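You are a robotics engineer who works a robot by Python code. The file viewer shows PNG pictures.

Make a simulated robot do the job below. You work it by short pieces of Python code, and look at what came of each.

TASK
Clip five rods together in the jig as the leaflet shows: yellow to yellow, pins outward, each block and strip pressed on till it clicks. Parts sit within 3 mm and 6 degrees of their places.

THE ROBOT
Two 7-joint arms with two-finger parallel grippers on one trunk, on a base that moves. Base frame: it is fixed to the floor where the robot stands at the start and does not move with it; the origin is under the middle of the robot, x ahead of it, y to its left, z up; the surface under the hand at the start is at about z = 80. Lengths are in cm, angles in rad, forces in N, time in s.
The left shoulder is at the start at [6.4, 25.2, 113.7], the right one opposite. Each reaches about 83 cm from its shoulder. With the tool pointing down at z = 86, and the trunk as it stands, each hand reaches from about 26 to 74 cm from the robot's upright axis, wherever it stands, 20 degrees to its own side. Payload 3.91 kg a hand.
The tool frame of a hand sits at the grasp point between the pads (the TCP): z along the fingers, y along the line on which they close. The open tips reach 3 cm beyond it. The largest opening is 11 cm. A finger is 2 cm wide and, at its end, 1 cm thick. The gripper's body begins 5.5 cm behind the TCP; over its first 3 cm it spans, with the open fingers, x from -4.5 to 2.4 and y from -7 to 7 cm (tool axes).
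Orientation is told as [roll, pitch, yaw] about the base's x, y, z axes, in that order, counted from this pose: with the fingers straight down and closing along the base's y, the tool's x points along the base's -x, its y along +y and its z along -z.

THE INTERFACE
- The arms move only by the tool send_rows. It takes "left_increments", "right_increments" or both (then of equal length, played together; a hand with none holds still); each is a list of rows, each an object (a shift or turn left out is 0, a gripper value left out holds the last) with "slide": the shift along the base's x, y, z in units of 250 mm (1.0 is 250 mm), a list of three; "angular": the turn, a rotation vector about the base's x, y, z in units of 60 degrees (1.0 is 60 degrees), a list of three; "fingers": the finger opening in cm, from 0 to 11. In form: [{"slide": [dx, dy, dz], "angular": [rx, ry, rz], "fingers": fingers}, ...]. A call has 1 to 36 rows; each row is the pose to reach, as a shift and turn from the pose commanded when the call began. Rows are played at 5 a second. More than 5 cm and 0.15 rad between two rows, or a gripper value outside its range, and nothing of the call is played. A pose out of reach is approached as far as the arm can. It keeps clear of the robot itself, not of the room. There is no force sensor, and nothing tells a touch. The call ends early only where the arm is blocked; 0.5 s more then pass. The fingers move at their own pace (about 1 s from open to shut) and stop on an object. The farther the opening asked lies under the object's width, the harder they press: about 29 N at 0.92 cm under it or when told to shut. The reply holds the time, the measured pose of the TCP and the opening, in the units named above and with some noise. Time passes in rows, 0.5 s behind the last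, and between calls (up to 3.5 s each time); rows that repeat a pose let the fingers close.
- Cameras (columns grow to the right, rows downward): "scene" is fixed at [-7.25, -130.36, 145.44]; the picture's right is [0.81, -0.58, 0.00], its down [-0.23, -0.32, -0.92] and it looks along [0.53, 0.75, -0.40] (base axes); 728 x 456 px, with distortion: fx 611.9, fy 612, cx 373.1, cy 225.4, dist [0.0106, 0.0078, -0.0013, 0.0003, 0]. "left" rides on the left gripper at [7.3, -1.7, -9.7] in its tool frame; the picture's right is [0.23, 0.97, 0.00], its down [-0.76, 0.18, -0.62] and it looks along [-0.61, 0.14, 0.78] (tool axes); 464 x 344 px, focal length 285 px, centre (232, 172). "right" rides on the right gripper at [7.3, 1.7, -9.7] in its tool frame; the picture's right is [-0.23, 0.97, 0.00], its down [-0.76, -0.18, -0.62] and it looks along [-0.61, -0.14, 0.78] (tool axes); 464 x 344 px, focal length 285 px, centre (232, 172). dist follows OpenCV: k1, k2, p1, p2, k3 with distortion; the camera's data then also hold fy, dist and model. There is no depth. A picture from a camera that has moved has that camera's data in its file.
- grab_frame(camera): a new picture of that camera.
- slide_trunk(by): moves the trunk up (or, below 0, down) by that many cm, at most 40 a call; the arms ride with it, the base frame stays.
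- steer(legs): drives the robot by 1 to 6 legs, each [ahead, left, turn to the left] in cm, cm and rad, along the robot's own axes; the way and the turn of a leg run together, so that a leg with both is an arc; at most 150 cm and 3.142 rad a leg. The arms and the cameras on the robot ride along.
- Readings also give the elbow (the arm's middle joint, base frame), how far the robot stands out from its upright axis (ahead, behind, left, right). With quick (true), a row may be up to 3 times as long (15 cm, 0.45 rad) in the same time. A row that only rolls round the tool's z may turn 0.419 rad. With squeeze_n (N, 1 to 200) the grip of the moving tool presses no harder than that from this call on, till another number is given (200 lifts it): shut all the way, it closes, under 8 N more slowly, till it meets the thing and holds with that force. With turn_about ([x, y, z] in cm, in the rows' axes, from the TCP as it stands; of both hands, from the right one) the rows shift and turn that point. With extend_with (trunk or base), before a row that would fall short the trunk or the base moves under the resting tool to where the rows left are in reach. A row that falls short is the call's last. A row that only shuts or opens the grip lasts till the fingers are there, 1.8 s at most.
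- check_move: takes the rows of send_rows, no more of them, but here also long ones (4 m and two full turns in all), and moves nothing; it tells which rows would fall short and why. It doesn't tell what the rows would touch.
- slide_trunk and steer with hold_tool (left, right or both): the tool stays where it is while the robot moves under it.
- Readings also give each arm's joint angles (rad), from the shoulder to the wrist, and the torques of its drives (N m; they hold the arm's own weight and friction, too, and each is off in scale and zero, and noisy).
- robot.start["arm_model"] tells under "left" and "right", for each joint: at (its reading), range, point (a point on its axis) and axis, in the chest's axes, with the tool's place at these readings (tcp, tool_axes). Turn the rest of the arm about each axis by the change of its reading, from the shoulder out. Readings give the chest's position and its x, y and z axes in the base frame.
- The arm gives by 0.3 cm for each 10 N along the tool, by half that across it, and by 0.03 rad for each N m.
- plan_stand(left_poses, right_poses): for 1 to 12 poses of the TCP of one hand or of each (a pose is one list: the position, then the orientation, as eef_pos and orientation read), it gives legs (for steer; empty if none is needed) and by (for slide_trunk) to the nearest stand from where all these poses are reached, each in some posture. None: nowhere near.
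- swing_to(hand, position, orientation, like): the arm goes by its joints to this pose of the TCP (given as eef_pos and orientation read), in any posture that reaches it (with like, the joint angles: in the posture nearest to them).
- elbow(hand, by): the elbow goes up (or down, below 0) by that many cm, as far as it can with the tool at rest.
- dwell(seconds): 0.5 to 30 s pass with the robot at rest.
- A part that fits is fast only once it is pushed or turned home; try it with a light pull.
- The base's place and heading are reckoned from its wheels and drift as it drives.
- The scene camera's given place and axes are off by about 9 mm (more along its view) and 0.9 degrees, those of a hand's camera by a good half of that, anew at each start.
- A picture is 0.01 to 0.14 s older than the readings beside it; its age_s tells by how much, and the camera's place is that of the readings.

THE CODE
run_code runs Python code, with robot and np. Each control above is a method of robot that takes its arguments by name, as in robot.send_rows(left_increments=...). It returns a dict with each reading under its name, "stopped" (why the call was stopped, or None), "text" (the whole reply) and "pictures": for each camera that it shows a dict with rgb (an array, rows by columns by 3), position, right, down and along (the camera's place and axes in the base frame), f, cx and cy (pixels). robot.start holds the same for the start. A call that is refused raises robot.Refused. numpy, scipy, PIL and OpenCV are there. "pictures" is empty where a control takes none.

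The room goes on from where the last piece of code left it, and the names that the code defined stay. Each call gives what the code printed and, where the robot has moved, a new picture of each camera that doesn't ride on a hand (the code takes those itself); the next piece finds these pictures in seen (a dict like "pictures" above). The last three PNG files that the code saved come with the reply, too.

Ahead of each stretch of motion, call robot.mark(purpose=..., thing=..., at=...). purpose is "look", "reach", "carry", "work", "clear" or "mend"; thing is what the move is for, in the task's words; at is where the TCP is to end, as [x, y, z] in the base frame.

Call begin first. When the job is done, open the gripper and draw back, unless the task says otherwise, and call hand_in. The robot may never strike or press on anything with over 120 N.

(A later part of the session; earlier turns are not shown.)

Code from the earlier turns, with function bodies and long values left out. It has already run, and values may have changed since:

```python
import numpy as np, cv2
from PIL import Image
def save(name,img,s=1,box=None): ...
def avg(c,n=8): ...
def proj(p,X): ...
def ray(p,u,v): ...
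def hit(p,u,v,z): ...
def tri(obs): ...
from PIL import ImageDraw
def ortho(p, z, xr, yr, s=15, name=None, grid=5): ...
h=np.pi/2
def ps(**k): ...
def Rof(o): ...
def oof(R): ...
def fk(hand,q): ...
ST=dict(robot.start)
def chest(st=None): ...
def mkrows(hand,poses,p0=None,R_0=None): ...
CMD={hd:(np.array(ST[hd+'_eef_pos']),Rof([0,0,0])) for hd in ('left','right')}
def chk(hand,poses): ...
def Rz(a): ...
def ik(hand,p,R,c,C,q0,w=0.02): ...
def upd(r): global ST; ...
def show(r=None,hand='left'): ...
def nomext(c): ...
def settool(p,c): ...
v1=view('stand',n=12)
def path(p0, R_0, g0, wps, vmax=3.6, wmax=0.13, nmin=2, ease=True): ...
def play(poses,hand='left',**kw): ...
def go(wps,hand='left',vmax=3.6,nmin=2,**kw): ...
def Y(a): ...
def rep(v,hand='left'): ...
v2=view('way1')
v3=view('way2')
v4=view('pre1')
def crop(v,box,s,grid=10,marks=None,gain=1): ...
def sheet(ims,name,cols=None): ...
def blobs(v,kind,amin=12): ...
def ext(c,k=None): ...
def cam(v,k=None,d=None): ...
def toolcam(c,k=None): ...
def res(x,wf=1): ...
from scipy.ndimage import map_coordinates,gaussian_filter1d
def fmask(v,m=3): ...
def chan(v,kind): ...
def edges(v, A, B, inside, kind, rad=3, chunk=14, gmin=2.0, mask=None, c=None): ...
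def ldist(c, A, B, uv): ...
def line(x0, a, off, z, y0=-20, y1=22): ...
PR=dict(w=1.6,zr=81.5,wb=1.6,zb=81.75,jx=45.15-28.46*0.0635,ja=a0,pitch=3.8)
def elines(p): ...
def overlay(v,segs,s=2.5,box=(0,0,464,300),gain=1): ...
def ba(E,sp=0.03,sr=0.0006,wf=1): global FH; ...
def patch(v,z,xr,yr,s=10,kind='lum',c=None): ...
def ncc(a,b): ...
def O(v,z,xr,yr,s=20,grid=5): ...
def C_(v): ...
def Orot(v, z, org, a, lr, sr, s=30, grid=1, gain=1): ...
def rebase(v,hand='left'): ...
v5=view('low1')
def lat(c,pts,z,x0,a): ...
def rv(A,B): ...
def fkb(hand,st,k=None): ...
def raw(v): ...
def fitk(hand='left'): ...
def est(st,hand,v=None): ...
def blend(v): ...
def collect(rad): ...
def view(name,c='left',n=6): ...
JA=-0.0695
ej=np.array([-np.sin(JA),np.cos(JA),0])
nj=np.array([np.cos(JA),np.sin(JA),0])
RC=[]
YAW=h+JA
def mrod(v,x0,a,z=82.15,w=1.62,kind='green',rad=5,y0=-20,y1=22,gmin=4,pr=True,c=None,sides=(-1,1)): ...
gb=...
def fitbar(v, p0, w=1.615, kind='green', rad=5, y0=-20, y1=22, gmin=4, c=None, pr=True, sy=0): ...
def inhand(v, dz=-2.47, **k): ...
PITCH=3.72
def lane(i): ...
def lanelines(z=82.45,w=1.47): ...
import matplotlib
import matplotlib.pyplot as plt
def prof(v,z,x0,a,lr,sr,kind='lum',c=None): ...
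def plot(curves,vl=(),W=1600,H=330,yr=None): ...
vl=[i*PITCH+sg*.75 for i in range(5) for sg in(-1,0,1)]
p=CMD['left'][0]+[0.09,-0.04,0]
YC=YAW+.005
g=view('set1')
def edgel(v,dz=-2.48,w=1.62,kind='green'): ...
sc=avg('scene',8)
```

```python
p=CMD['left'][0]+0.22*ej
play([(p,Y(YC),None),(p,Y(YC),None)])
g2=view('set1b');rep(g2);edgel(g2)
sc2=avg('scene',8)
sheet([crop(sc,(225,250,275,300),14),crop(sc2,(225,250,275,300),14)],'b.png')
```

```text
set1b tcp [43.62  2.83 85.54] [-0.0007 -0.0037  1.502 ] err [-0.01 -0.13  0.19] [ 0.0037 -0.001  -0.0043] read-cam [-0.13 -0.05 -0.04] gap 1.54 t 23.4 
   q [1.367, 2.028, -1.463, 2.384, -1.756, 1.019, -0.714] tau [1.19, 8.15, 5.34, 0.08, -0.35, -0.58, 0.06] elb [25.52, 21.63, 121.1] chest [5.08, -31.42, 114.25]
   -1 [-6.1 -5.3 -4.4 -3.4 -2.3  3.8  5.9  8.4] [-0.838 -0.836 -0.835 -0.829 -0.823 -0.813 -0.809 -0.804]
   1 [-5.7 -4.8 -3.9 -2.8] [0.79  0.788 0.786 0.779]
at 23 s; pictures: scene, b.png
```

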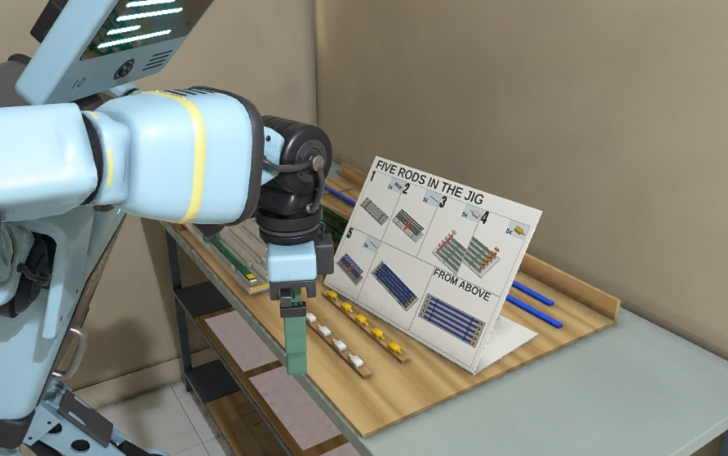

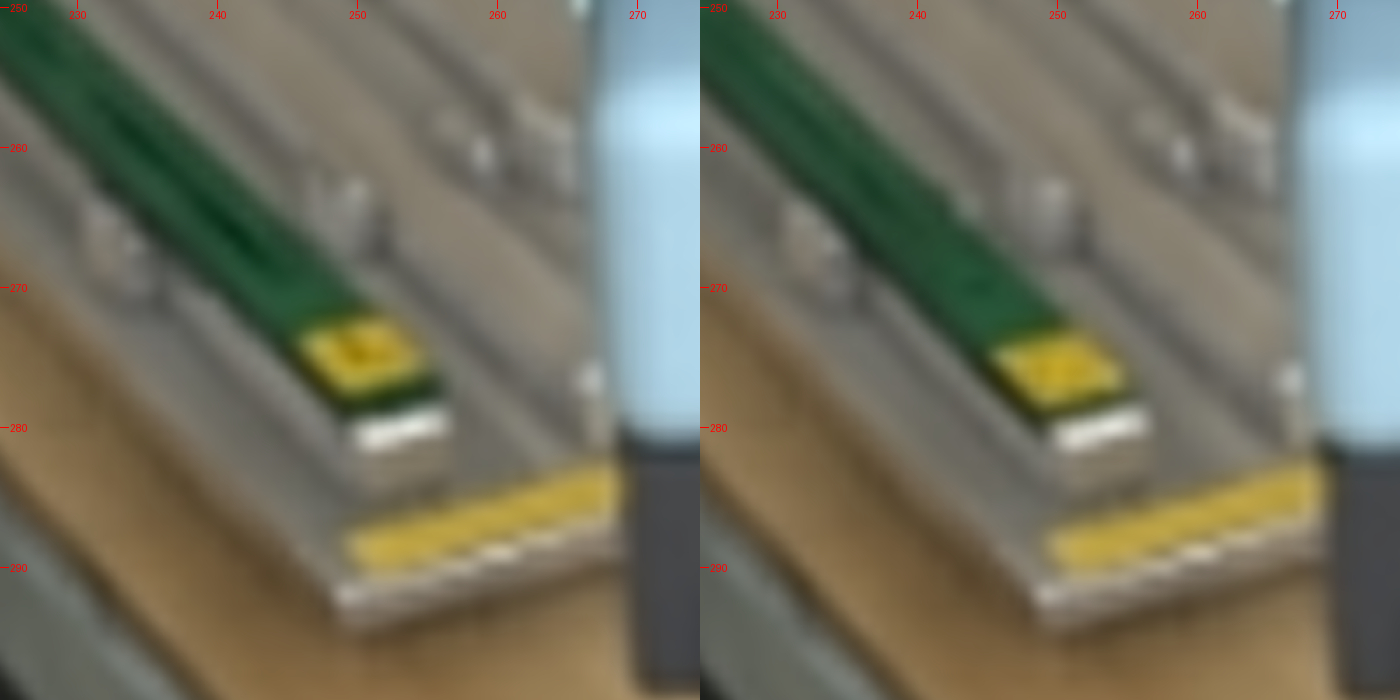

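```python
def vis(tcp,gap,X,yaw=None):
    v=dict(cam='left',tcp=np.array(tcp,float),R=Y(YAW if yaw is None else yaw),f=284.7,cx=232,cy=172,rgb=None,gap=gap)
    uv=proj(cam(v),np.array(X,float));M=fmask(v,4)
    return [(int(u),int(w),bool(3<u<460 and 3<w<340 and not M[int(w),int(u)])) for u,w in uv]
for t in ([47,3,96],[48,4,96],[48,5,95],[50,4,96]): print(t,vis(t,2.3,[[45.3,28.2,83],[69.2,26,82.2]]))
robot.mark(purpose='clear',thing='rod',at=[48,4,96])
p=CMD['left'][0]-0.08*ej
play([(p,Y(YC),2.3)])
gr=view('rel1');rep(gr);mrod(gr,43.29,JA,z=83.05)
go([(p+[0,0,2.5],Y(YC),None),([47.5,4,96],Y(YAW),None)])
g=view('up1');rep(g)
overlay(g,lanelines(82.55),3).save('a.png')
sheet([Orot(g,83.05,(43.29,0),JA,(-3,7),(17,31),50),Orot(g,82.15,(43.29,0),JA,(21,33),(14,28),50)],'b.png')
```

```text
[47, 3, 96] [(211, 259, True), (19, 225, True)]
[48, 4, 96] [(220, 255, True), (26, 220, True)]
[48, 5, 95] [(220, 257, True), (18, 221, True)]
[50, 4, 96] [(235, 257, True), (43, 222, True)]
rel1 tcp [43.66  2.84 85.39] [0.0032 0.0032 1.5017] err [ 0.03 -0.03  0.04] [-0.003   0.0034 -0.0046] read-cam [-0.02 -0.03  0.  ] gap 2.35 t 24.1 
   q [1.365, 2.025, -1.466, 2.377, -1.749, 1.014, -0.721] tau [1.02, 9.19, 5.67, 1.2, -0.16, -0.07, 0.03] elb [25.71, 21.83, 121.15] chest [5.09, -31.41, 114.26]
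  x0 43.360 a -0.0704 w 1.609 n 27 t -4..10 mad 0.004
up1 tcp [47.66  3.87 96.23] [-0.0014  0.0053  1.4999] err [ 0.16 -0.13  0.23] [-0.0054 -0.001  -0.0014] read-cam [-0.14 -0.04 -0.03] gap 2.35 t 25.7 
   q [1.447, 2.096, -1.134, 2.283, -1.407, 1.312, -0.911] tau [1.41, 7.9, 7.16, -1.13, -0.14, 0.0, 0.03] elb [23.66, 21.39, 122.36] chest [5.09, -31.41, 114.29]
at 26 s; pictures: scene, a.png, b.png
```

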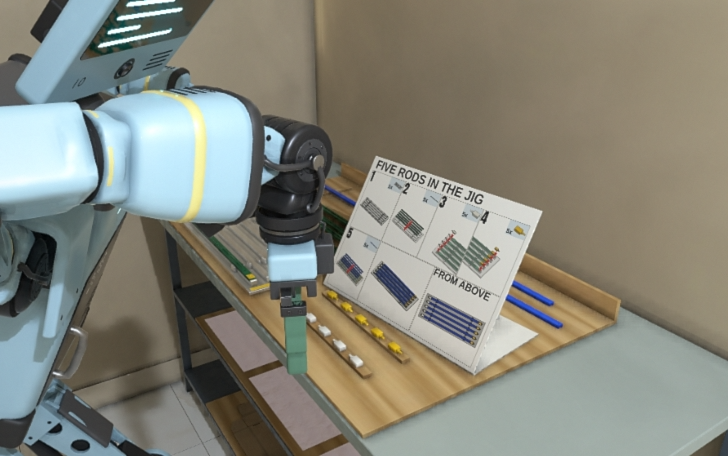

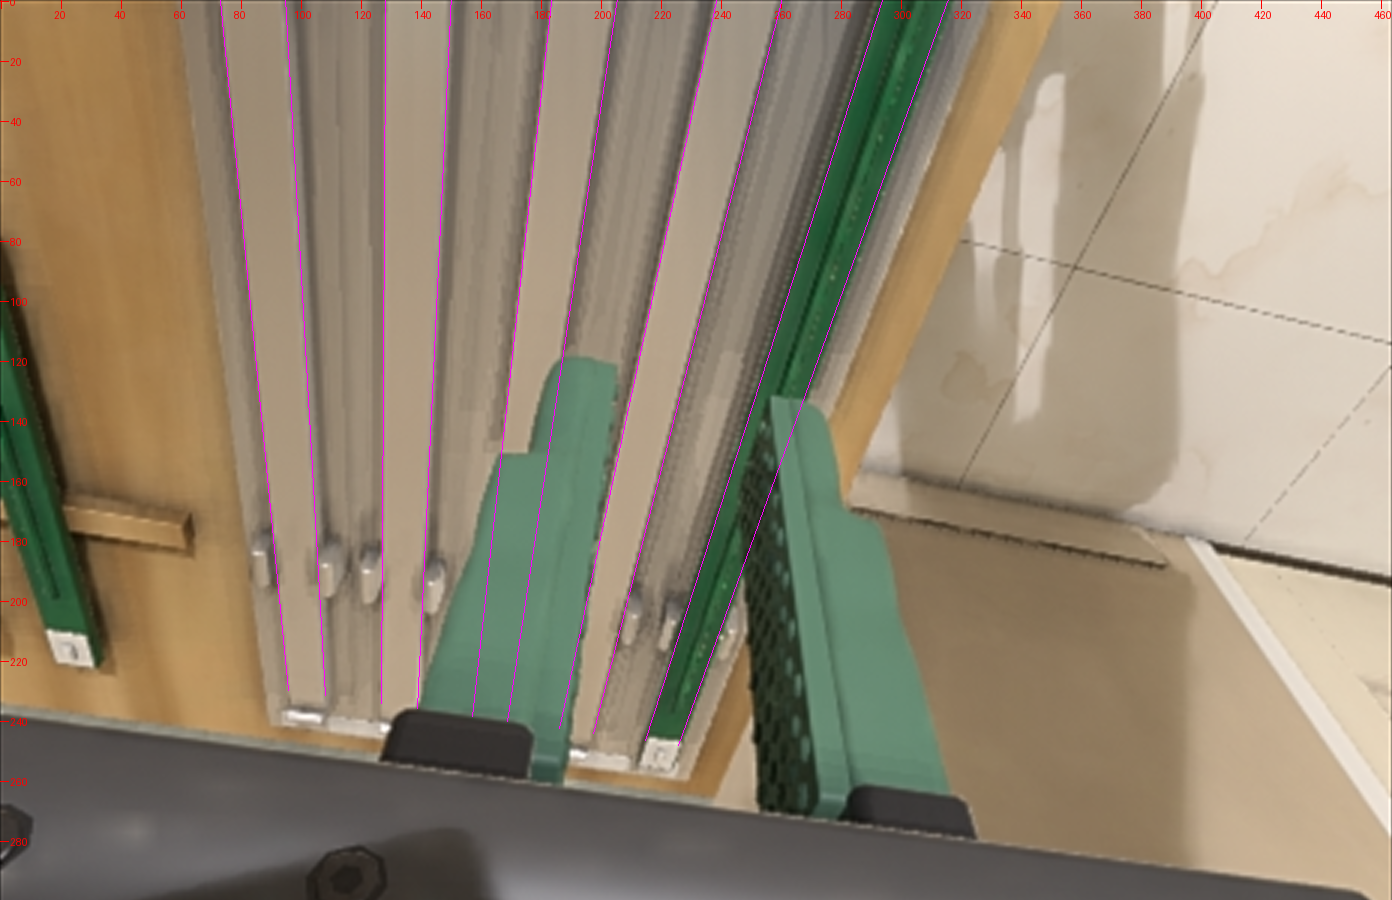

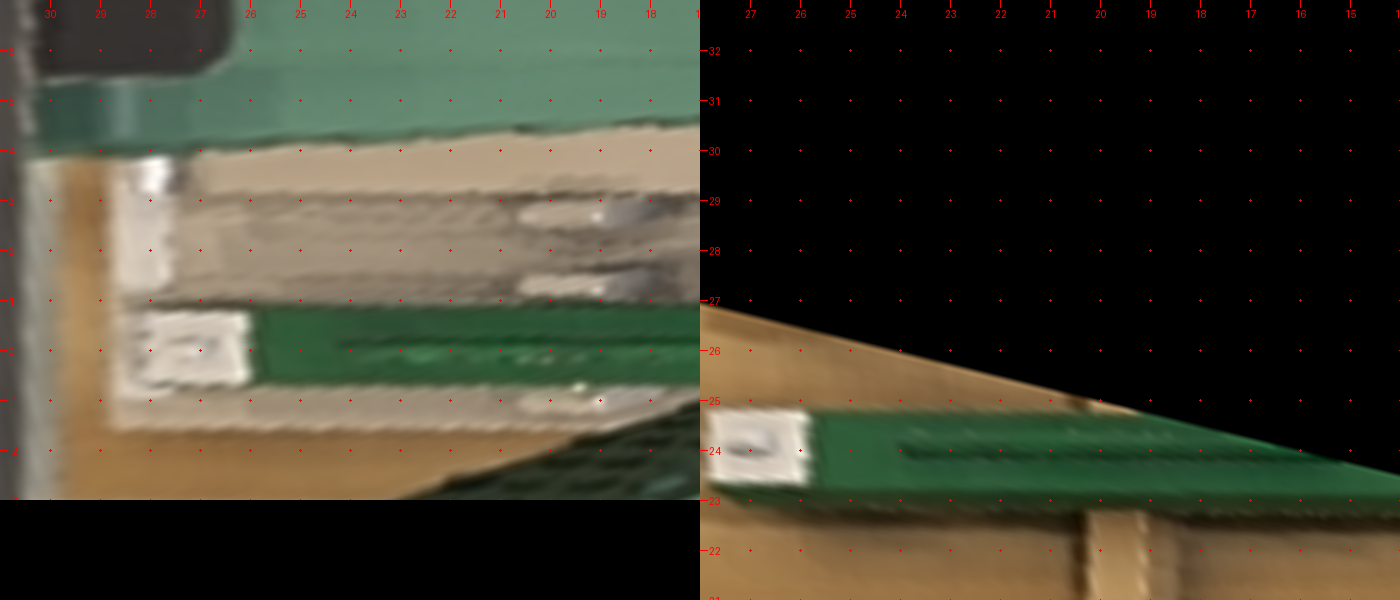

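```python
def padedge(v,x0,a,s0,z,kind='b',sgn=1,rad=4):
    # along-position of the green/white boundary
    e=np.array([-np.sin(a),np.cos(a),0]);n=np.array([np.cos(a),np.sin(a),0]);o=np.array([x0,0,z])+s0*e
    pts=edges(v,o-.5*n,o+.5*n,sgn*e,kind,rad=rad,c=C_(v),mask=fmask(v,1),chunk=100,gmin=8)
    if not pts: return np.nan
    return round(float(lat(C_(v),pts,z,x0,a)[1][0]),3)
up1=g
print('rod1',mrod(g,43.36,JA,z=83.05),padedge(g,43.36,JA,26,83.05))
print('rod2',padedge(g,66.97,-0.083,24.2,82.15))
for i in range(5): print(i,[padedge(v,PR['x%d'%i],PR['a%d'%i],RC[i][1]+23.2,82.15) for v in (v1,v2,v3,v4)],'Y',[padedge(v,PR['x%d'%i],PR['a%d'%i],RC[i][1]-23.2,82.15,'r',-1) for v in (v1,v2)],RC[i][1].round(2))
```

```text
x0 43.371 a -0.0695 w 1.592 n 21 t -1..21 mad 0.003
rod1 (np.float64(43.37107327995527), np.float64(-0.0694728801188342), np.float64(1.5917364848040314)) 26.035
rod2 24.215
0 [nan, 24.229, nan, 24.263] Y [nan, nan] 1.02
1 [24.138, nan, 24.173, nan] Y [nan, -22.172] 0.93
2 [23.635, nan, 23.639, nan] Y [nan, -22.649] 0.43
3 [nan, nan, 23.956, nan] Y [nan, -22.338] 0.72
4 [nan, 23.691, 23.694, nan] Y [nan, -22.582] 0.49
at 26 s; pictures: none, as the robot has not moved
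```

```python
ROD={1:dict(x0=66.97,a=-0.083,s=1.05),2:dict(x0=71.30,a=-0.0688,s=0.494),3:dict(x0=74.0,a=-0.0685,s=0.81),4:dict(x0=77.89,a=-0.0695,s=0.555)}
def ea(a): return np.array([-np.sin(a),np.cos(a),0])
def na(a): return np.array([np.cos(a),np.sin(a),0])
def rc(r): return np.array([r['x0'],0,0])+r['s']*ea(r['a'])
def Z(z): return np.array([0,0,z],float)
JX=43.365;JS=2.88
def lane(i): return np.array([JX,0,0])+JS*ej+i*PITCH*nj
def yawof(v): return oof(v['R'])[2]-h
def mark(p,t,at): robot.mark(purpose=p,thing=t,at=[round(float(x),2) for x in at])
def grab_rod(i,via,gap=2.6,off=np.array([-.06,-.07,.05]),yo=-0.004):
    r=ROD[i];T=rc(r)-off;R=Y(h+r['a']-0.002-yo)
    mark('reach','rod',rc(r)+Z(84.63))
    go(via(T,R,gap)+[(T+Z(86.3),R,gap),(T+Z(84.63),R,gap)])
    g=view('at');rep(g)
    m=mrod(g,r['x0'],r['a'])
    if g['tcp'][2]>84.95: print('NOT DOWN');return None
    play([(CMD['left'][0],CMD['left'][1],0.5)])
    gb=view('grip');rep(gb);mrod(gb,gb['tcp'][0]+gb['tcp'][1]*np.tan(r['a']),yawof(gb))
    ds=((g['tcp']+gb['tcp'])/2-rc(r))@ea(r['a']);print('hand ahead of rod middle by',round(ds,3))
    return gb,ds
def carry_rod(i,ds,off=np.array([0.,0.,.1]),yo=-0.006):
    p0,R=CMD['left'];T=lane(i)+ds*ej-off;R2=Y(YAW-0.002-yo)
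    mark('carry','rod',lane(i)+Z(85.5))
    go([(p0+Z(2.2),R,None),(p0+[-3,0.3,3.8],R,None),(T+[3,-.1,88.4],R2,None),(T+Z(87.0),R2,None)])
    g=view('hov');rep(g);edgel(g)
    d=g['tcp']-lane(i)-ds*ej;print('off lane: lateral %.3f along %.3f yaw %.4f'%(d@nj,d@ej,yawof(g)+0.002-JA))
    print('rod 1 seen at',mrod(g,JX,JA,z=83.05,pr=False))
    return g
o=grab_rod(1,lambda T,R,gap:[(T+[-4,.6,89.5],R,gap)])
if o:
    gb,ds=o
    if 1.4<ST['left_finger_gap']<1.7:
        g=carry_rod(1,ds)
        overlay(g,[line(JX,JA,i*PITCH+sg*.73,82.55,-20,27) for i in range(5) for sg in(-1,1)],3).save('a.png')
```

```text
at tcp [67.06  0.89 84.8 ] [-0.002  -0.0009  1.4858] err [-0.06 -0.23  0.22] [ 0.0008 -0.0021 -0.004 ] read-cam [-0.11 -0.01  0.06] gap 2.55 t 27.9 
   q [1.332, 1.419, -1.049, 1.527, -1.663, 1.384, -1.066] tau [10.74, 11.81, 8.41, 0.94, -0.06, -0.08, -0.03] elb [40.01, 14.95, 109.72] chest [5.15, -31.38, 114.42]
  x0 67.043 a -0.0839 w 1.624 n 31 t -5..10 mad 0.003
grip tcp [67.07  0.92 84.8 ] [-0.0025 -0.0016  1.4856] err [-0.05 -0.2   0.22] [ 0.0014 -0.0026 -0.0042] read-cam [-0.13 -0.02  0.06] gap 1.52 t 28.8 
   q [1.332, 1.419, -1.049, 1.527, -1.665, 1.384, -1.066] tau [11.24, 10.95, 8.48, 0.8, -0.07, 0.0, 0.01] elb [40.01, 14.95, 109.72] chest [5.15, -31.37, 114.42]
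  x0 66.982 a -0.0836 w 1.625 n 20 t -5..8 mad 0.001
hand ahead of rod middle by -0.144
hov tcp [47.21  2.35 86.93] [-0.005   0.0025  1.5019] err [-0.05 -0.13  0.03] [-0.0029 -0.0048 -0.0034] read-cam [-0.06 -0.11  0.11] gap 1.52 t 31.0 
   q [1.29, 1.965, -1.316, 2.288, -1.665, 1.054, -0.754] tau [2.46, 10.5, 6.61, 0.35, -0.05, 0.05, 0.0] elb [27.73, 21.26, 121.27] chest [4.99, -31.43, 114.63]
   -1 [-6.1 -5.3 -4.4 -3.4 -2.3  3.8  5.9] [-0.787 -0.784 -0.789 -0.785 -0.78  -0.772 -0.779]
   1 [-5.7 -4.8 -3.9 -2.8] [0.811 0.809 0.805 0.797]
off lane: lateral -0.045 along -0.129 yaw 0.0026
rod 1 seen at (np.float64(43.32130070255442), np.float64(-0.07027879062344344), np.float64(1.6170495055351726))
at 31 s; pictures: scene, a.png
```

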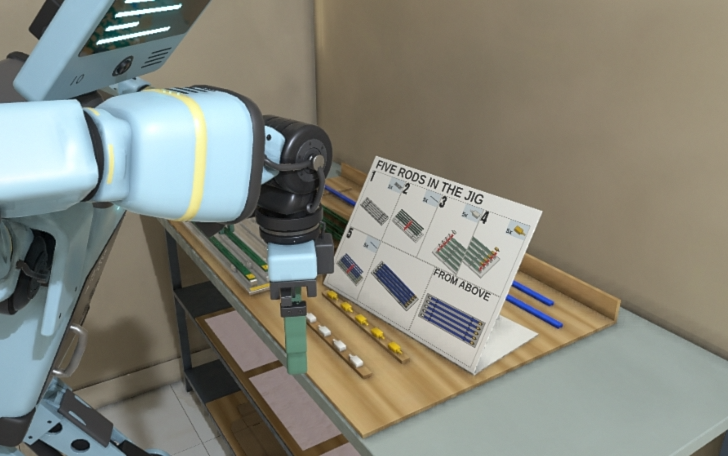

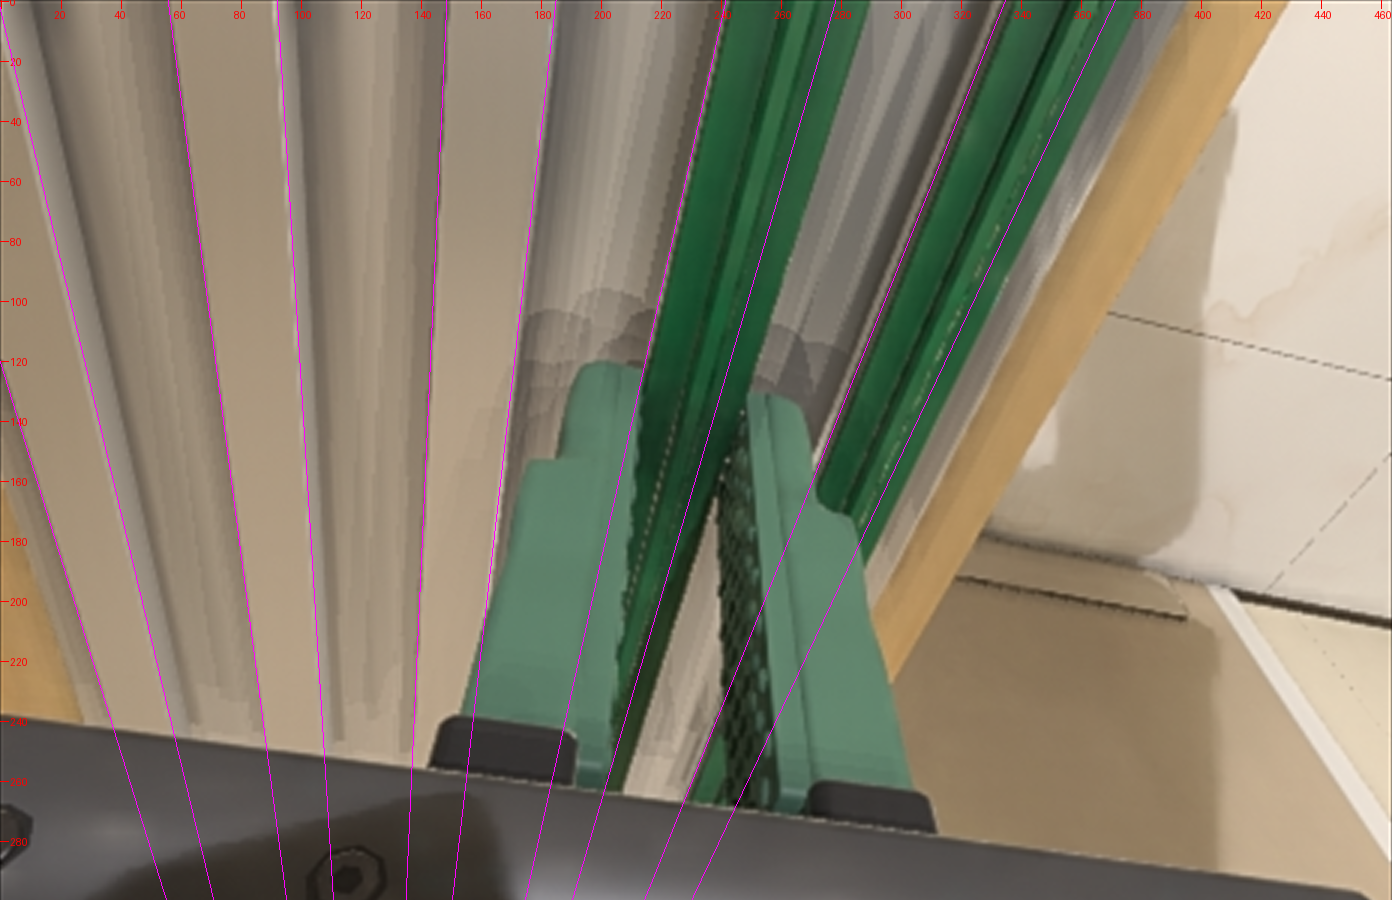

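```python
def set_rod(g,i,ds,zg,dl=0.):
    d=g['tcp']-lane(i)-ds*ej;p,R=CMD['left'];dz=g['tcp'][2]-p[2]
    p=p-(d@ej)*ej-(d@nj-dl)*nj;R=Rz(-(yawof(g)+0.002-JA))@R
    zt=zg+0.91
    go([([p[0],p[1],zt+.8-dz],R,None),([p[0],p[1],zt-0.17-dz],R,None)],vmax=0.9)
    g=view('set');rep(g);edgel(g)
    d=g['tcp']-lane(i)-ds*ej;print('off lane: lateral %.3f along %.3f yaw %.4f  z over seat %.2f'%(d@nj,d@ej,yawof(g)+0.002-JA,g['tcp'][2]-zt))
    return g
g=set_rod(g,1,ds,gb['tcp'][2],-0.04)
sc=avg('scene',8);crop(sc,(225,250,275,300),14).save('b.png')
```

```text
set tcp [47.23  2.45 85.87] [-0.0043 -0.0056  1.5006] err [-0.05 -0.15  0.36] [ 0.0053 -0.0046 -0.0021] read-cam [-0.07  0.    0.02] gap 1.52 t 31.9 
   q [1.272, 1.946, -1.333, 2.276, -1.696, 1.035, -0.74] tau [1.18, 10.39, 4.68, 0.14, -0.31, -0.05, 0.09] elb [28.65, 20.9, 120.88] chest [4.95, -31.47, 114.64]
   -1 [-6.1 -5.3 -4.4 -3.4 -2.3  3.8  5.9] [-0.785 -0.785 -0.79  -0.79  -0.783 -0.783 -0.785]
   1 [-5.7 -4.8 -3.9 -2.8] [0.811 0.809 0.806 0.799]
off lane: lateral -0.032 along -0.024 yaw 0.0013  z over seat 0.16
at 32 s; pictures: scene, b.png
```

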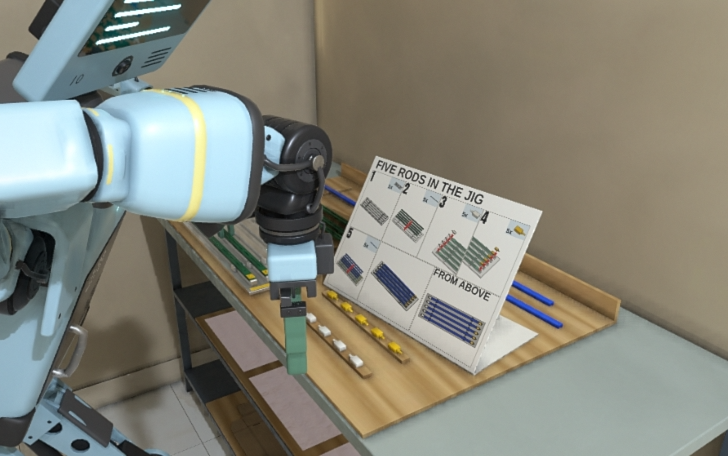

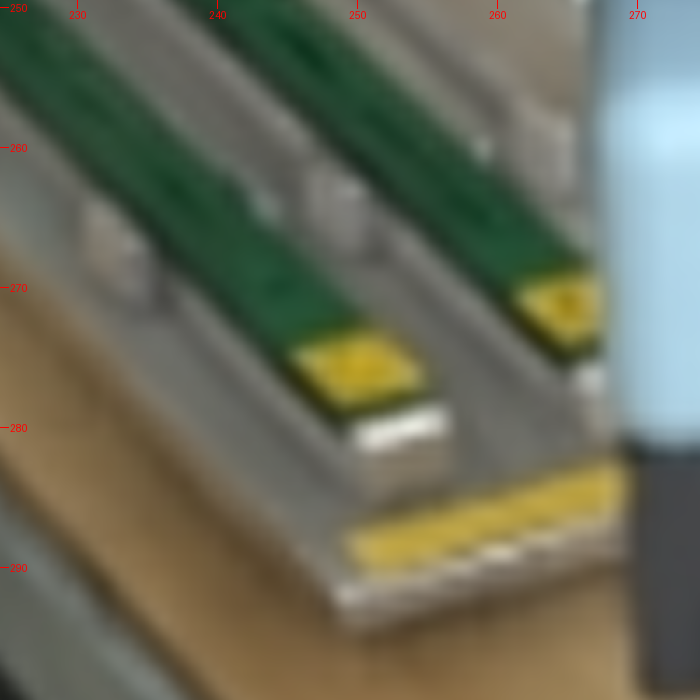

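```python
p,R=CMD['left'];p=p-0.18*ej
play([(p,R,None),(p,R,None)])
g2=view('setb');rep(g2);edgel(g2)
d=g2['tcp']-lane(1)-ds*ej;print(d@nj,d@ej,g2['tcp'][2]-gb['tcp'][2])
sc2=avg('scene',8)
sheet([crop(sc,(225,250,275,300),14),crop(sc2,(225,250,275,300),14)],'b.png')
```

```text
setb tcp [47.12  2.4  85.66] [-0.0029  0.0016  1.5004] err [-0.14 -0.02  0.15] [-0.0018 -0.0028 -0.0023] read-cam [-0.02 -0.12  0.06] gap 1.52 t 32.5 
   q [1.272, 1.946, -1.339, 2.276, -1.695, 1.026, -0.742] tau [2.06, 9.51, 5.53, -0.03, -0.01, 0.1, -0.01] elb [28.65, 20.9, 120.88] chest [4.98, -31.44, 114.63]
   -1 [-6.1 -5.3 -4.4 -3.4 -2.3  3.8  5.9] [-0.785 -0.785 -0.789 -0.79  -0.784 -0.783 -0.785]
   1 [-5.7 -4.8 -3.9 -2.8] [0.813 0.809 0.807 0.799]
-0.13614936117640264 -0.08141782256172048 0.8603914232489416
at 33 s; pictures: scene, b.png
```

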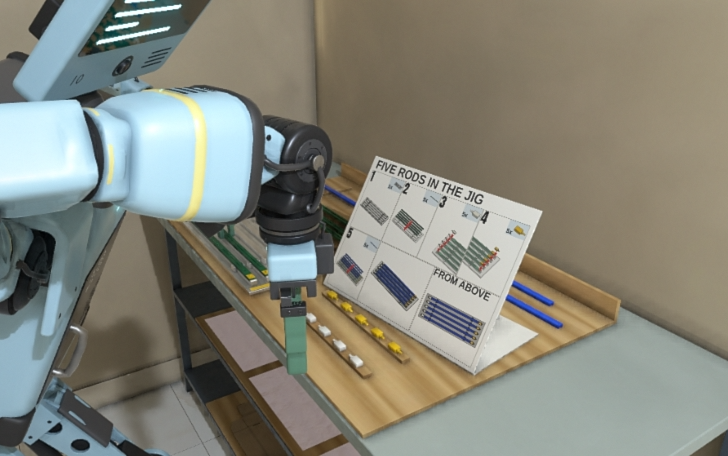

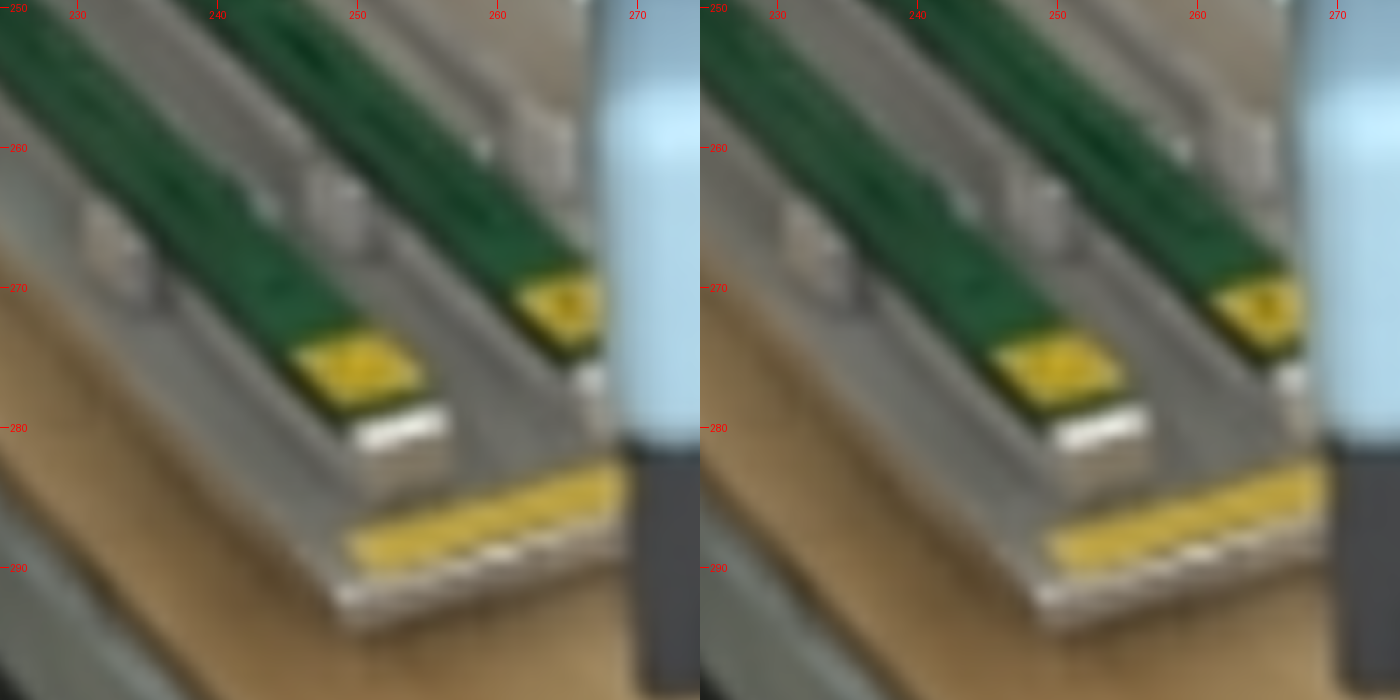

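```python
JS=2.83
def release(gap=2.3):
    p,R=CMD['left'];play([(p+Z(0.1),R,gap)])
def terr(v): return v['tcp']-v['cmd'][0]
mark('clear','rod',CMD['left'][0]+Z(2.5))
release()
r=ROD[2];off=np.array([-.06,-.2,.2]);R=Y(h+r['a']+0.002);T=rc(r)-0.8*na(r['a'])-off
mark('reach','rod',rc(r)+Z(86))
p,Rp=CMD['left']
go([(p+Z(2.0),Rp,2.2),(p+[3,-.3,3.2],Rp,2.2),(T+[-3,.2,87.6],R,2.2),(T+Z(86.2),R,2.2)])
g=view('pre3');rep(g)
mrod(g,r['x0'],r['a']);mrod(g,ROD[3]['x0'],ROD[3]['a'])
crop(g,(0,0,464,300),3,gain=1.3).save('a.png')
```

```text
pre3 tcp [70.83  0.73 85.96] [-0.0019  0.0035  1.4995] err [ 0.23 -0.02 -0.04] [-0.0036 -0.0016 -0.0045] read-cam [ 0.    0.05 -0.04] gap 2.25 t 35.7 
   q [1.375, 1.302, -0.981, 1.34, -1.716, 1.478, -1.147] tau [12.47, 11.29, 8.06, 1.38, -0.19, -0.08, 0.06] elb [42.0, 12.57, 108.26] chest [5.0, -31.43, 114.63]
  x0 71.309 a -0.0711 w 1.609 n 25 t -5..10 mad 0.004
  x0 74.002 a -0.0685 w 1.640 n 17 t -5..2 mad 0.003
at 36 s; pictures: scene, a.png
```

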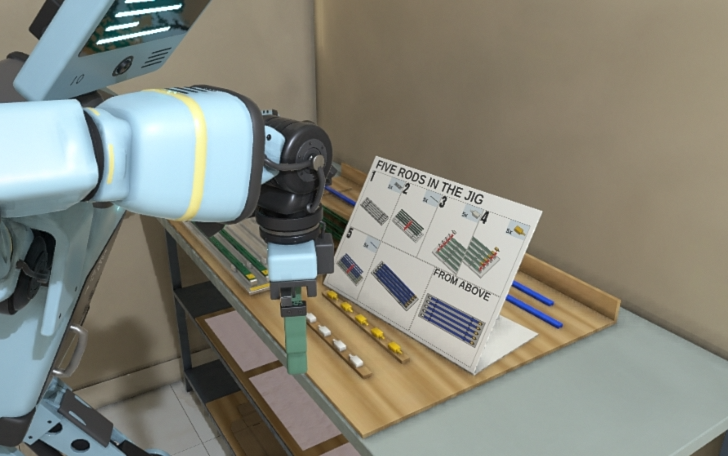

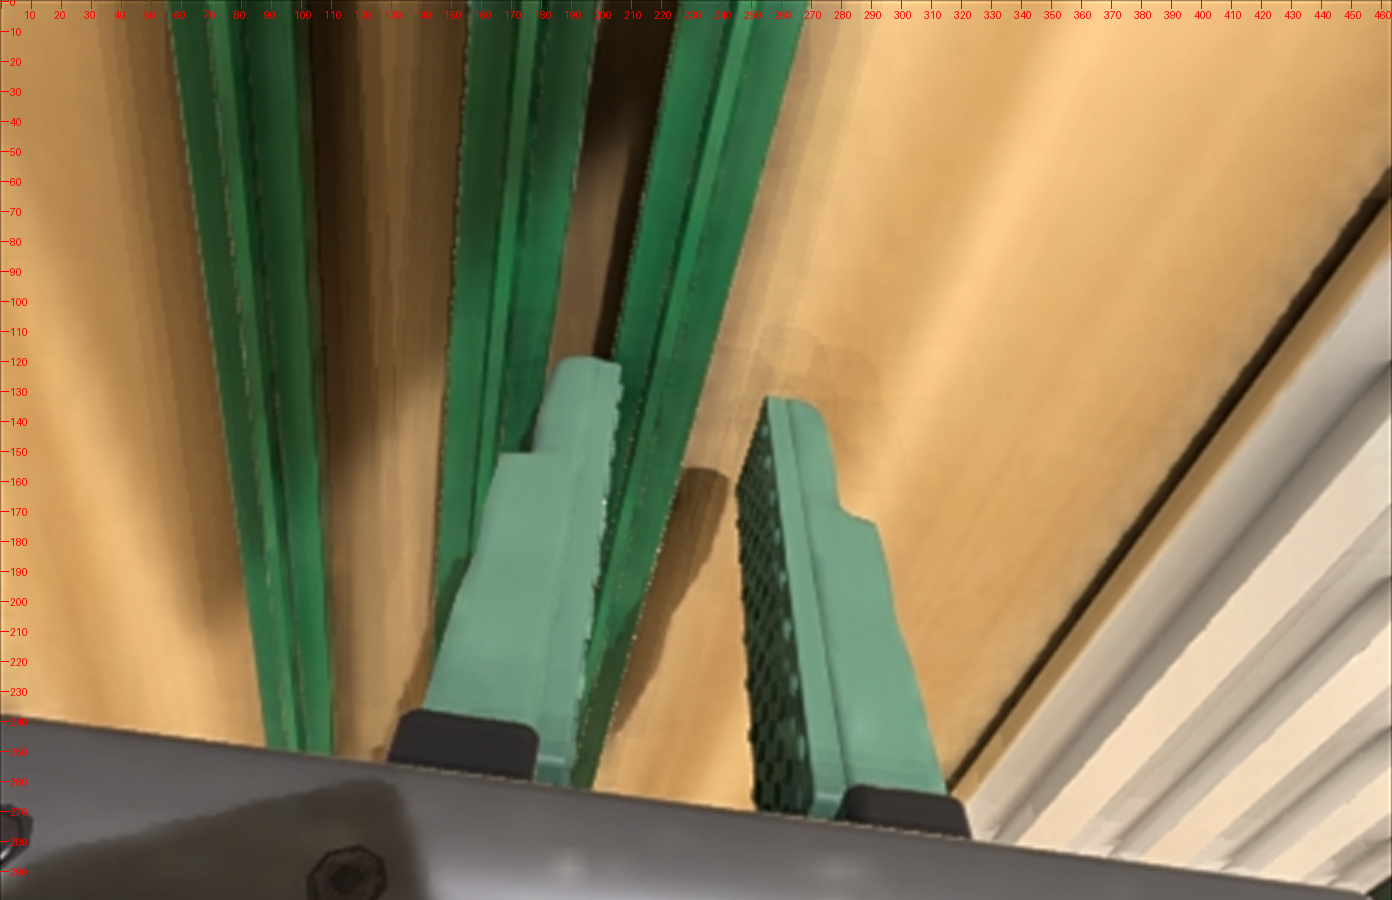

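```python
p,R=CMD['left'];n_=na(-0.069);p=np.array([p[0],p[1]-0.15,0])-0.22*n_
mark('work','rod',p-0.9*n_+Z(85.1))
play([(p+Z(85.6),R,None),(p+Z(85.05),R,None),(p-.1*n_+Z(85.05),R,None),(p-.5*n_+Z(85.05),R,None),(p-.95*n_+Z(85.05),R,None),(p-1.0*n_+Z(85.3),R,None),(p-.7*n_+Z(85.9),R,None),(p-0.05*n_+Z(85.9),R,None)])
g=view('pre3b');rep(g)
m=mrod(g,70.45,-0.07,rad=9);mrod(g,ROD[3]['x0'],ROD[3]['a'])
crop(g,(0,0,464,300),3,gain=1.3).save('a.png')
```

```text
pre3b tcp [70.21  0.55 86.07] [-0.0037  0.0035  1.5013] err [-0.12 -0.07  0.17] [-0.0037 -0.0034 -0.0026] read-cam [-0.08 -0.03  0.03] gap 2.25 t 37.8 
   q [1.361, 1.319, -0.977, 1.375, -1.71, 1.471, -1.126] tau [12.53, 10.3, 8.22, 0.88, -0.2, -0.08, -0.03] elb [42.19, 13.3, 108.3] chest [4.99, -31.43, 114.63]
  x0 70.174 a -0.0475 w 1.610 n 27 t -5..10 mad 0.004
  x0 73.964 a -0.0672 w 1.635 n 21 t -5..4 mad 0.005
at 38 s; pictures: scene, a.png
```

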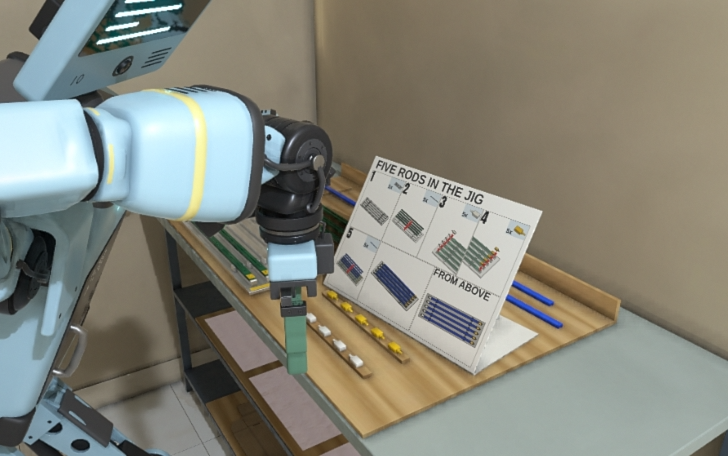

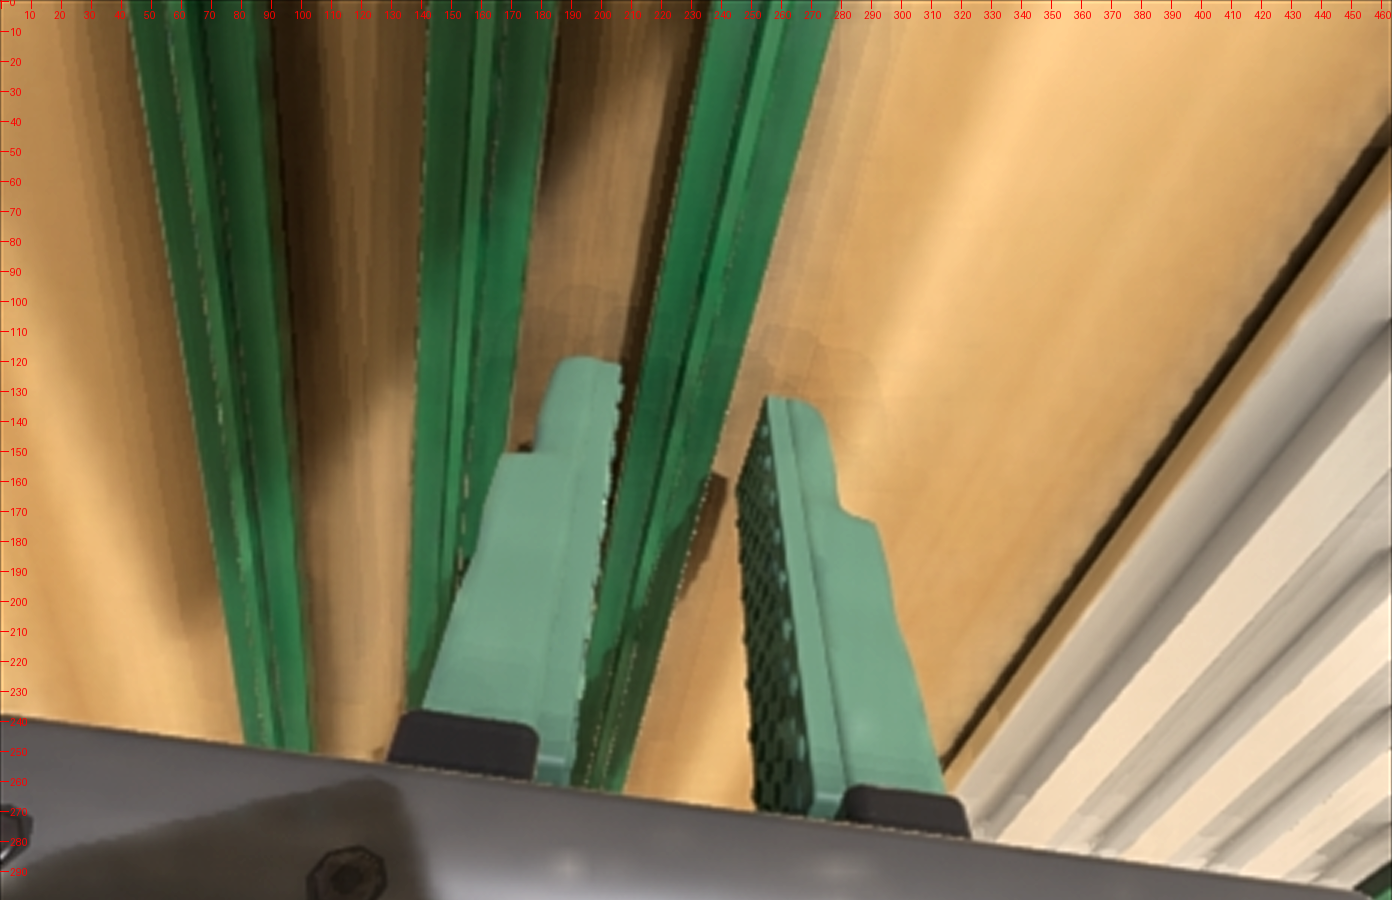

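```python
ROD[2]=dict(x0=70.19,a=-0.0475,s=0.52)
p,R=CMD['left'];mark('reach','rod',rc(ROD[2])+Z(84.63))
go([([p[0]+.03,p[1],84.5],R,None)],vmax=1.2)
g=view('at');rep(g)
if g['tcp'][2]<84.95:
    play([(CMD['left'][0],R,0.5)])
    gb=view('grip');rep(gb);mrod(gb,gb['tcp'][0]+gb['tcp'][1]*np.tan(-.07),yawof(gb))
    ds=((g['tcp']+gb['tcp'])/2-rc(ROD[2]))@ej;print('ds',ds)
    if 1.4<ST['left_finger_gap']<1.7:
        g=carry_rod(2,ds,off=np.array([-.05,-.1,.05]),yo=-0.004)
        m=mrod(g,JX+PITCH/np.cos(JA),JA,z=83.05)
        overlay(g,[line(JX,JA,i*PITCH+sg*.73,82.55,-20,27) for i in range(5) for sg in(-1,1)],3).save('a.png')
```

```text
at tcp [70.19  0.56 84.43] [-0.0029  0.002   1.5011] err [-0.16 -0.05 -0.07] [-0.0022 -0.0028 -0.0028] read-cam [-0.04 -0.    0.05] gap 2.25 t 39.1 
   q [1.335, 1.307, -0.986, 1.361, -1.716, 1.436, -1.129] tau [12.32, 11.92, 8.33, 1.45, -0.02, -0.08, 0.03] elb [42.21, 12.83, 107.58] chest [5.0, -31.43, 114.63]
grip tcp [70.21  0.62 84.5 ] [-0.0038  0.002   1.5019] err [-0.15  0.01  0.  ] [-0.0023 -0.0036 -0.0021] read-cam [-0.07 -0.05 -0.01] gap 1.54 t 39.6 
   q [1.335, 1.309, -0.984, 1.361, -1.716, 1.436, -1.129] tau [12.92, 10.79, 8.38, 1.21, -0.15, -0.03, 0.01] elb [42.21, 12.83, 107.58] chest [4.99, -31.43, 114.63]
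  x0 70.178 a -0.0558 w 1.613 n 19 t -6..8 mad 0.003
ds 0.07366025215218075
hov tcp [51.1   2.29 87.26] [-0.0032  0.0016  1.5012] err [ 0.06 -0.19  0.31] [-0.0019 -0.0031 -0.0021] read-cam [-0.04  0.02 -0.03] gap 1.54 t 41.9 
   q [1.276, 1.89, -1.223, 2.166, -1.604, 1.121, -0.815] tau [4.2, 10.64, 7.11, -0.08, -0.08, -0.03, -0.03] elb [29.92, 20.68, 119.68] chest [5.08, -31.55, 114.38]
   -1 [-6.1 -5.3 -4.4 -3.4 -2.3  3.8  5.9  8.4] [-0.763 -0.771 -0.783 -0.79  -0.799 -0.861 -0.885 -0.916]
   1 [-5.7 -4.8 -3.9 -2.8] [0.855 0.846 0.831 0.813]
off lane: lateral 0.118 along -0.081 yaw 0.0019
rod 1 seen at (np.float64(43.273316740829216), np.float64(-0.06935978222027323), np.float64(1.6113133652961953))
  x0 46.992 a -0.0687 w 1.611 n 24 t -4..4 mad 0.003
at 42 s; pictures: scene, a.png
```

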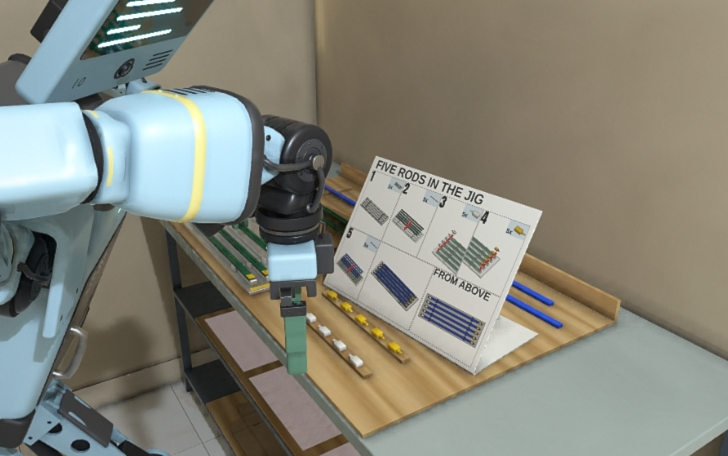

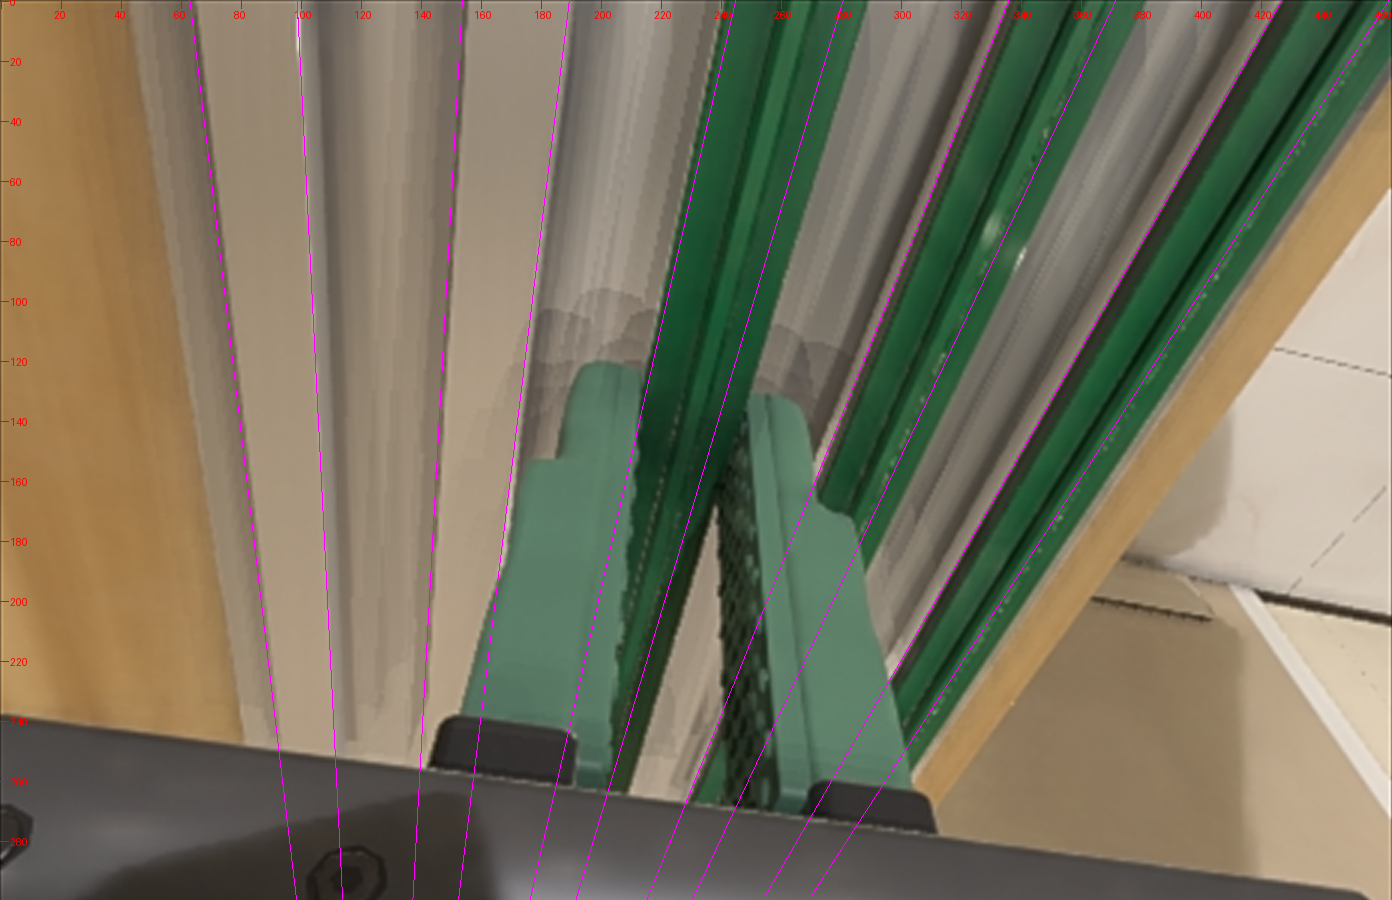

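```python
def lanefit(v,lanes,z=82.55):
    c=C_(v);M=fmask(v);out=[]
    for i in lanes:
        l0=i*PITCH;lc=(c['position']-[JX,0,0])@nj
        for sg in(-1,1):
            if sg*(lc-l0-sg*.73)>1.6: continue
            pts=edges(v,*line(JX,JA,l0+sg*.73,z,-12,18),[-sg,0,0],'lum',rad=4,mask=M,c=c,gmin=3)
            if len(pts)>2:
                l,t=lat(c,pts,z,JX,JA);k=np.polyfit(t,l-l0-sg*.73,1);out.append(np.polyval(k,2.8));print('   lane',i,sg,'off %.3f slope %.4f'%(out[-1],k[0]))
    return np.median(out) if out else None
def set_rod(g,i,ds,zg,dl=0.):
    zin=g['tcp'][2]-(zg-82.15)
    x0,a,_=mrod(g,g['tcp'][0]+g['tcp'][1]*np.tan(JA),yawof(g)+.004,z=zin)
    pc=np.array([x0-np.tan(a)*g['tcp'][1],g['tcp'][1],0]);dlat=(pc-lane(i))@nj-dl;dal=(g['tcp']-lane(i))@ej-ds
    print('correct lateral %.3f along %.3f yaw %.4f'%(-dlat,-dal,JA-a))
    p,R=CMD['left'];dz=g['tcp'][2]-p[2];dz=(dz+.1)/2
    p=p-dal*ej-dlat*nj;R=Rz(JA-a)@R
    zt=zg+0.88
    go([([p[0],p[1],zt+.8-dz],R,None),([p[0],p[1],zt-0.17-dz],R,None)],vmax=0.9)
    g=view('set');rep(g);srep(g,i,ds,zg)
    return g
def srep(g,i,ds,zg):
    x0,a,_=mrod(g,g['tcp'][0]+g['tcp'][1]*np.tan(JA),JA,z=g['tcp'][2]-(zg-82.15))
    print('rod lateral %.3f along %.3f yaw %.4f  z over seat %.2f'%((np.array([x0,0,0])-lane(i))@nj,(g['tcp']-lane(i))@ej-ds,a-JA,g['tcp'][2]-zg-.88),'lanes',lanefit(g,range(i+1,5)))
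dl=lanefit(g,[3,4]);print(dl)
zg=84.47
g=set_rod(g,2,ds,zg,dl)
```

```text
lane 3 -1 off -0.076 slope -0.0015
   lane 3 1 off -0.084 slope -0.0005
   lane 4 1 off -0.085 slope -0.0003
-0.08372036069470495
  x0 50.977 a -0.0597 w 1.595 n 21 t -4..10 mad 0.002
correct lateral -0.215 along 0.081 yaw -0.0098
set tcp [50.87  2.33 85.49] [-0.0064  0.004   1.4922] err [ 0.04 -0.24  0.51] [-0.0045 -0.0061 -0.0012] read-cam [-0.08 -0.   -0.  ] gap 1.54 t 43.1 
   q [1.25, 1.873, -1.257, 2.157, -1.641, 1.07, -0.81] tau [2.06, 10.48, 4.2, 0.05, -0.34, 0.24, 0.04] elb [30.49, 20.5, 119.19] chest [5.03, -31.58, 114.39]
  x0 50.720 a -0.0724 w 1.599 n 21 t -4..10 mad 0.002
   lane 3 1 off -0.086 slope 0.0007
   lane 4 1 off -0.079 slope 0.0008
rod lateral -0.103 along -0.054 yaw -0.0029  z over seat 0.14 lanes -0.0823519363738135
at 43 s; pictures: scene
```

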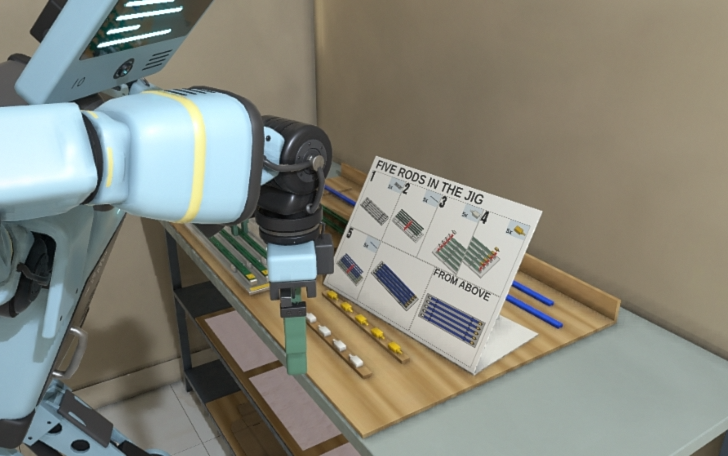

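```python
p,R=CMD['left'];p=p+0.14*ej+0.04*nj
play([(p,R,None),(p,R,None)])
g=view('setb');rep(g);srep(g,2,ds,zg)
```

```text
setb tcp [50.89  2.37 85.49] [-0.0047  0.0055  1.4923] err [ 0.01 -0.34  0.51] [-0.0059 -0.0043 -0.0012] read-cam [-0.09 -0.03 -0.01] gap 1.54 t 43.6 
   q [1.25, 1.871, -1.257, 2.154, -1.637, 1.07, -0.813] tau [1.45, 10.22, 4.17, -1.05, -0.69, 0.2, -0.08] elb [30.48, 20.71, 119.3] chest [5.02, -31.5, 114.4]
  x0 50.732 a -0.0728 w 1.598 n 21 t -4..10 mad 0.002
   lane 3 -1 off -0.097 slope 0.0010
   lane 3 1 off -0.080 slope 0.0002
   lane 4 1 off -0.076 slope -0.0000
rod lateral -0.091 along -0.015 yaw -0.0033  z over seat 0.14 lanes -0.07955032540573612
at 44 s; pictures: scene
```

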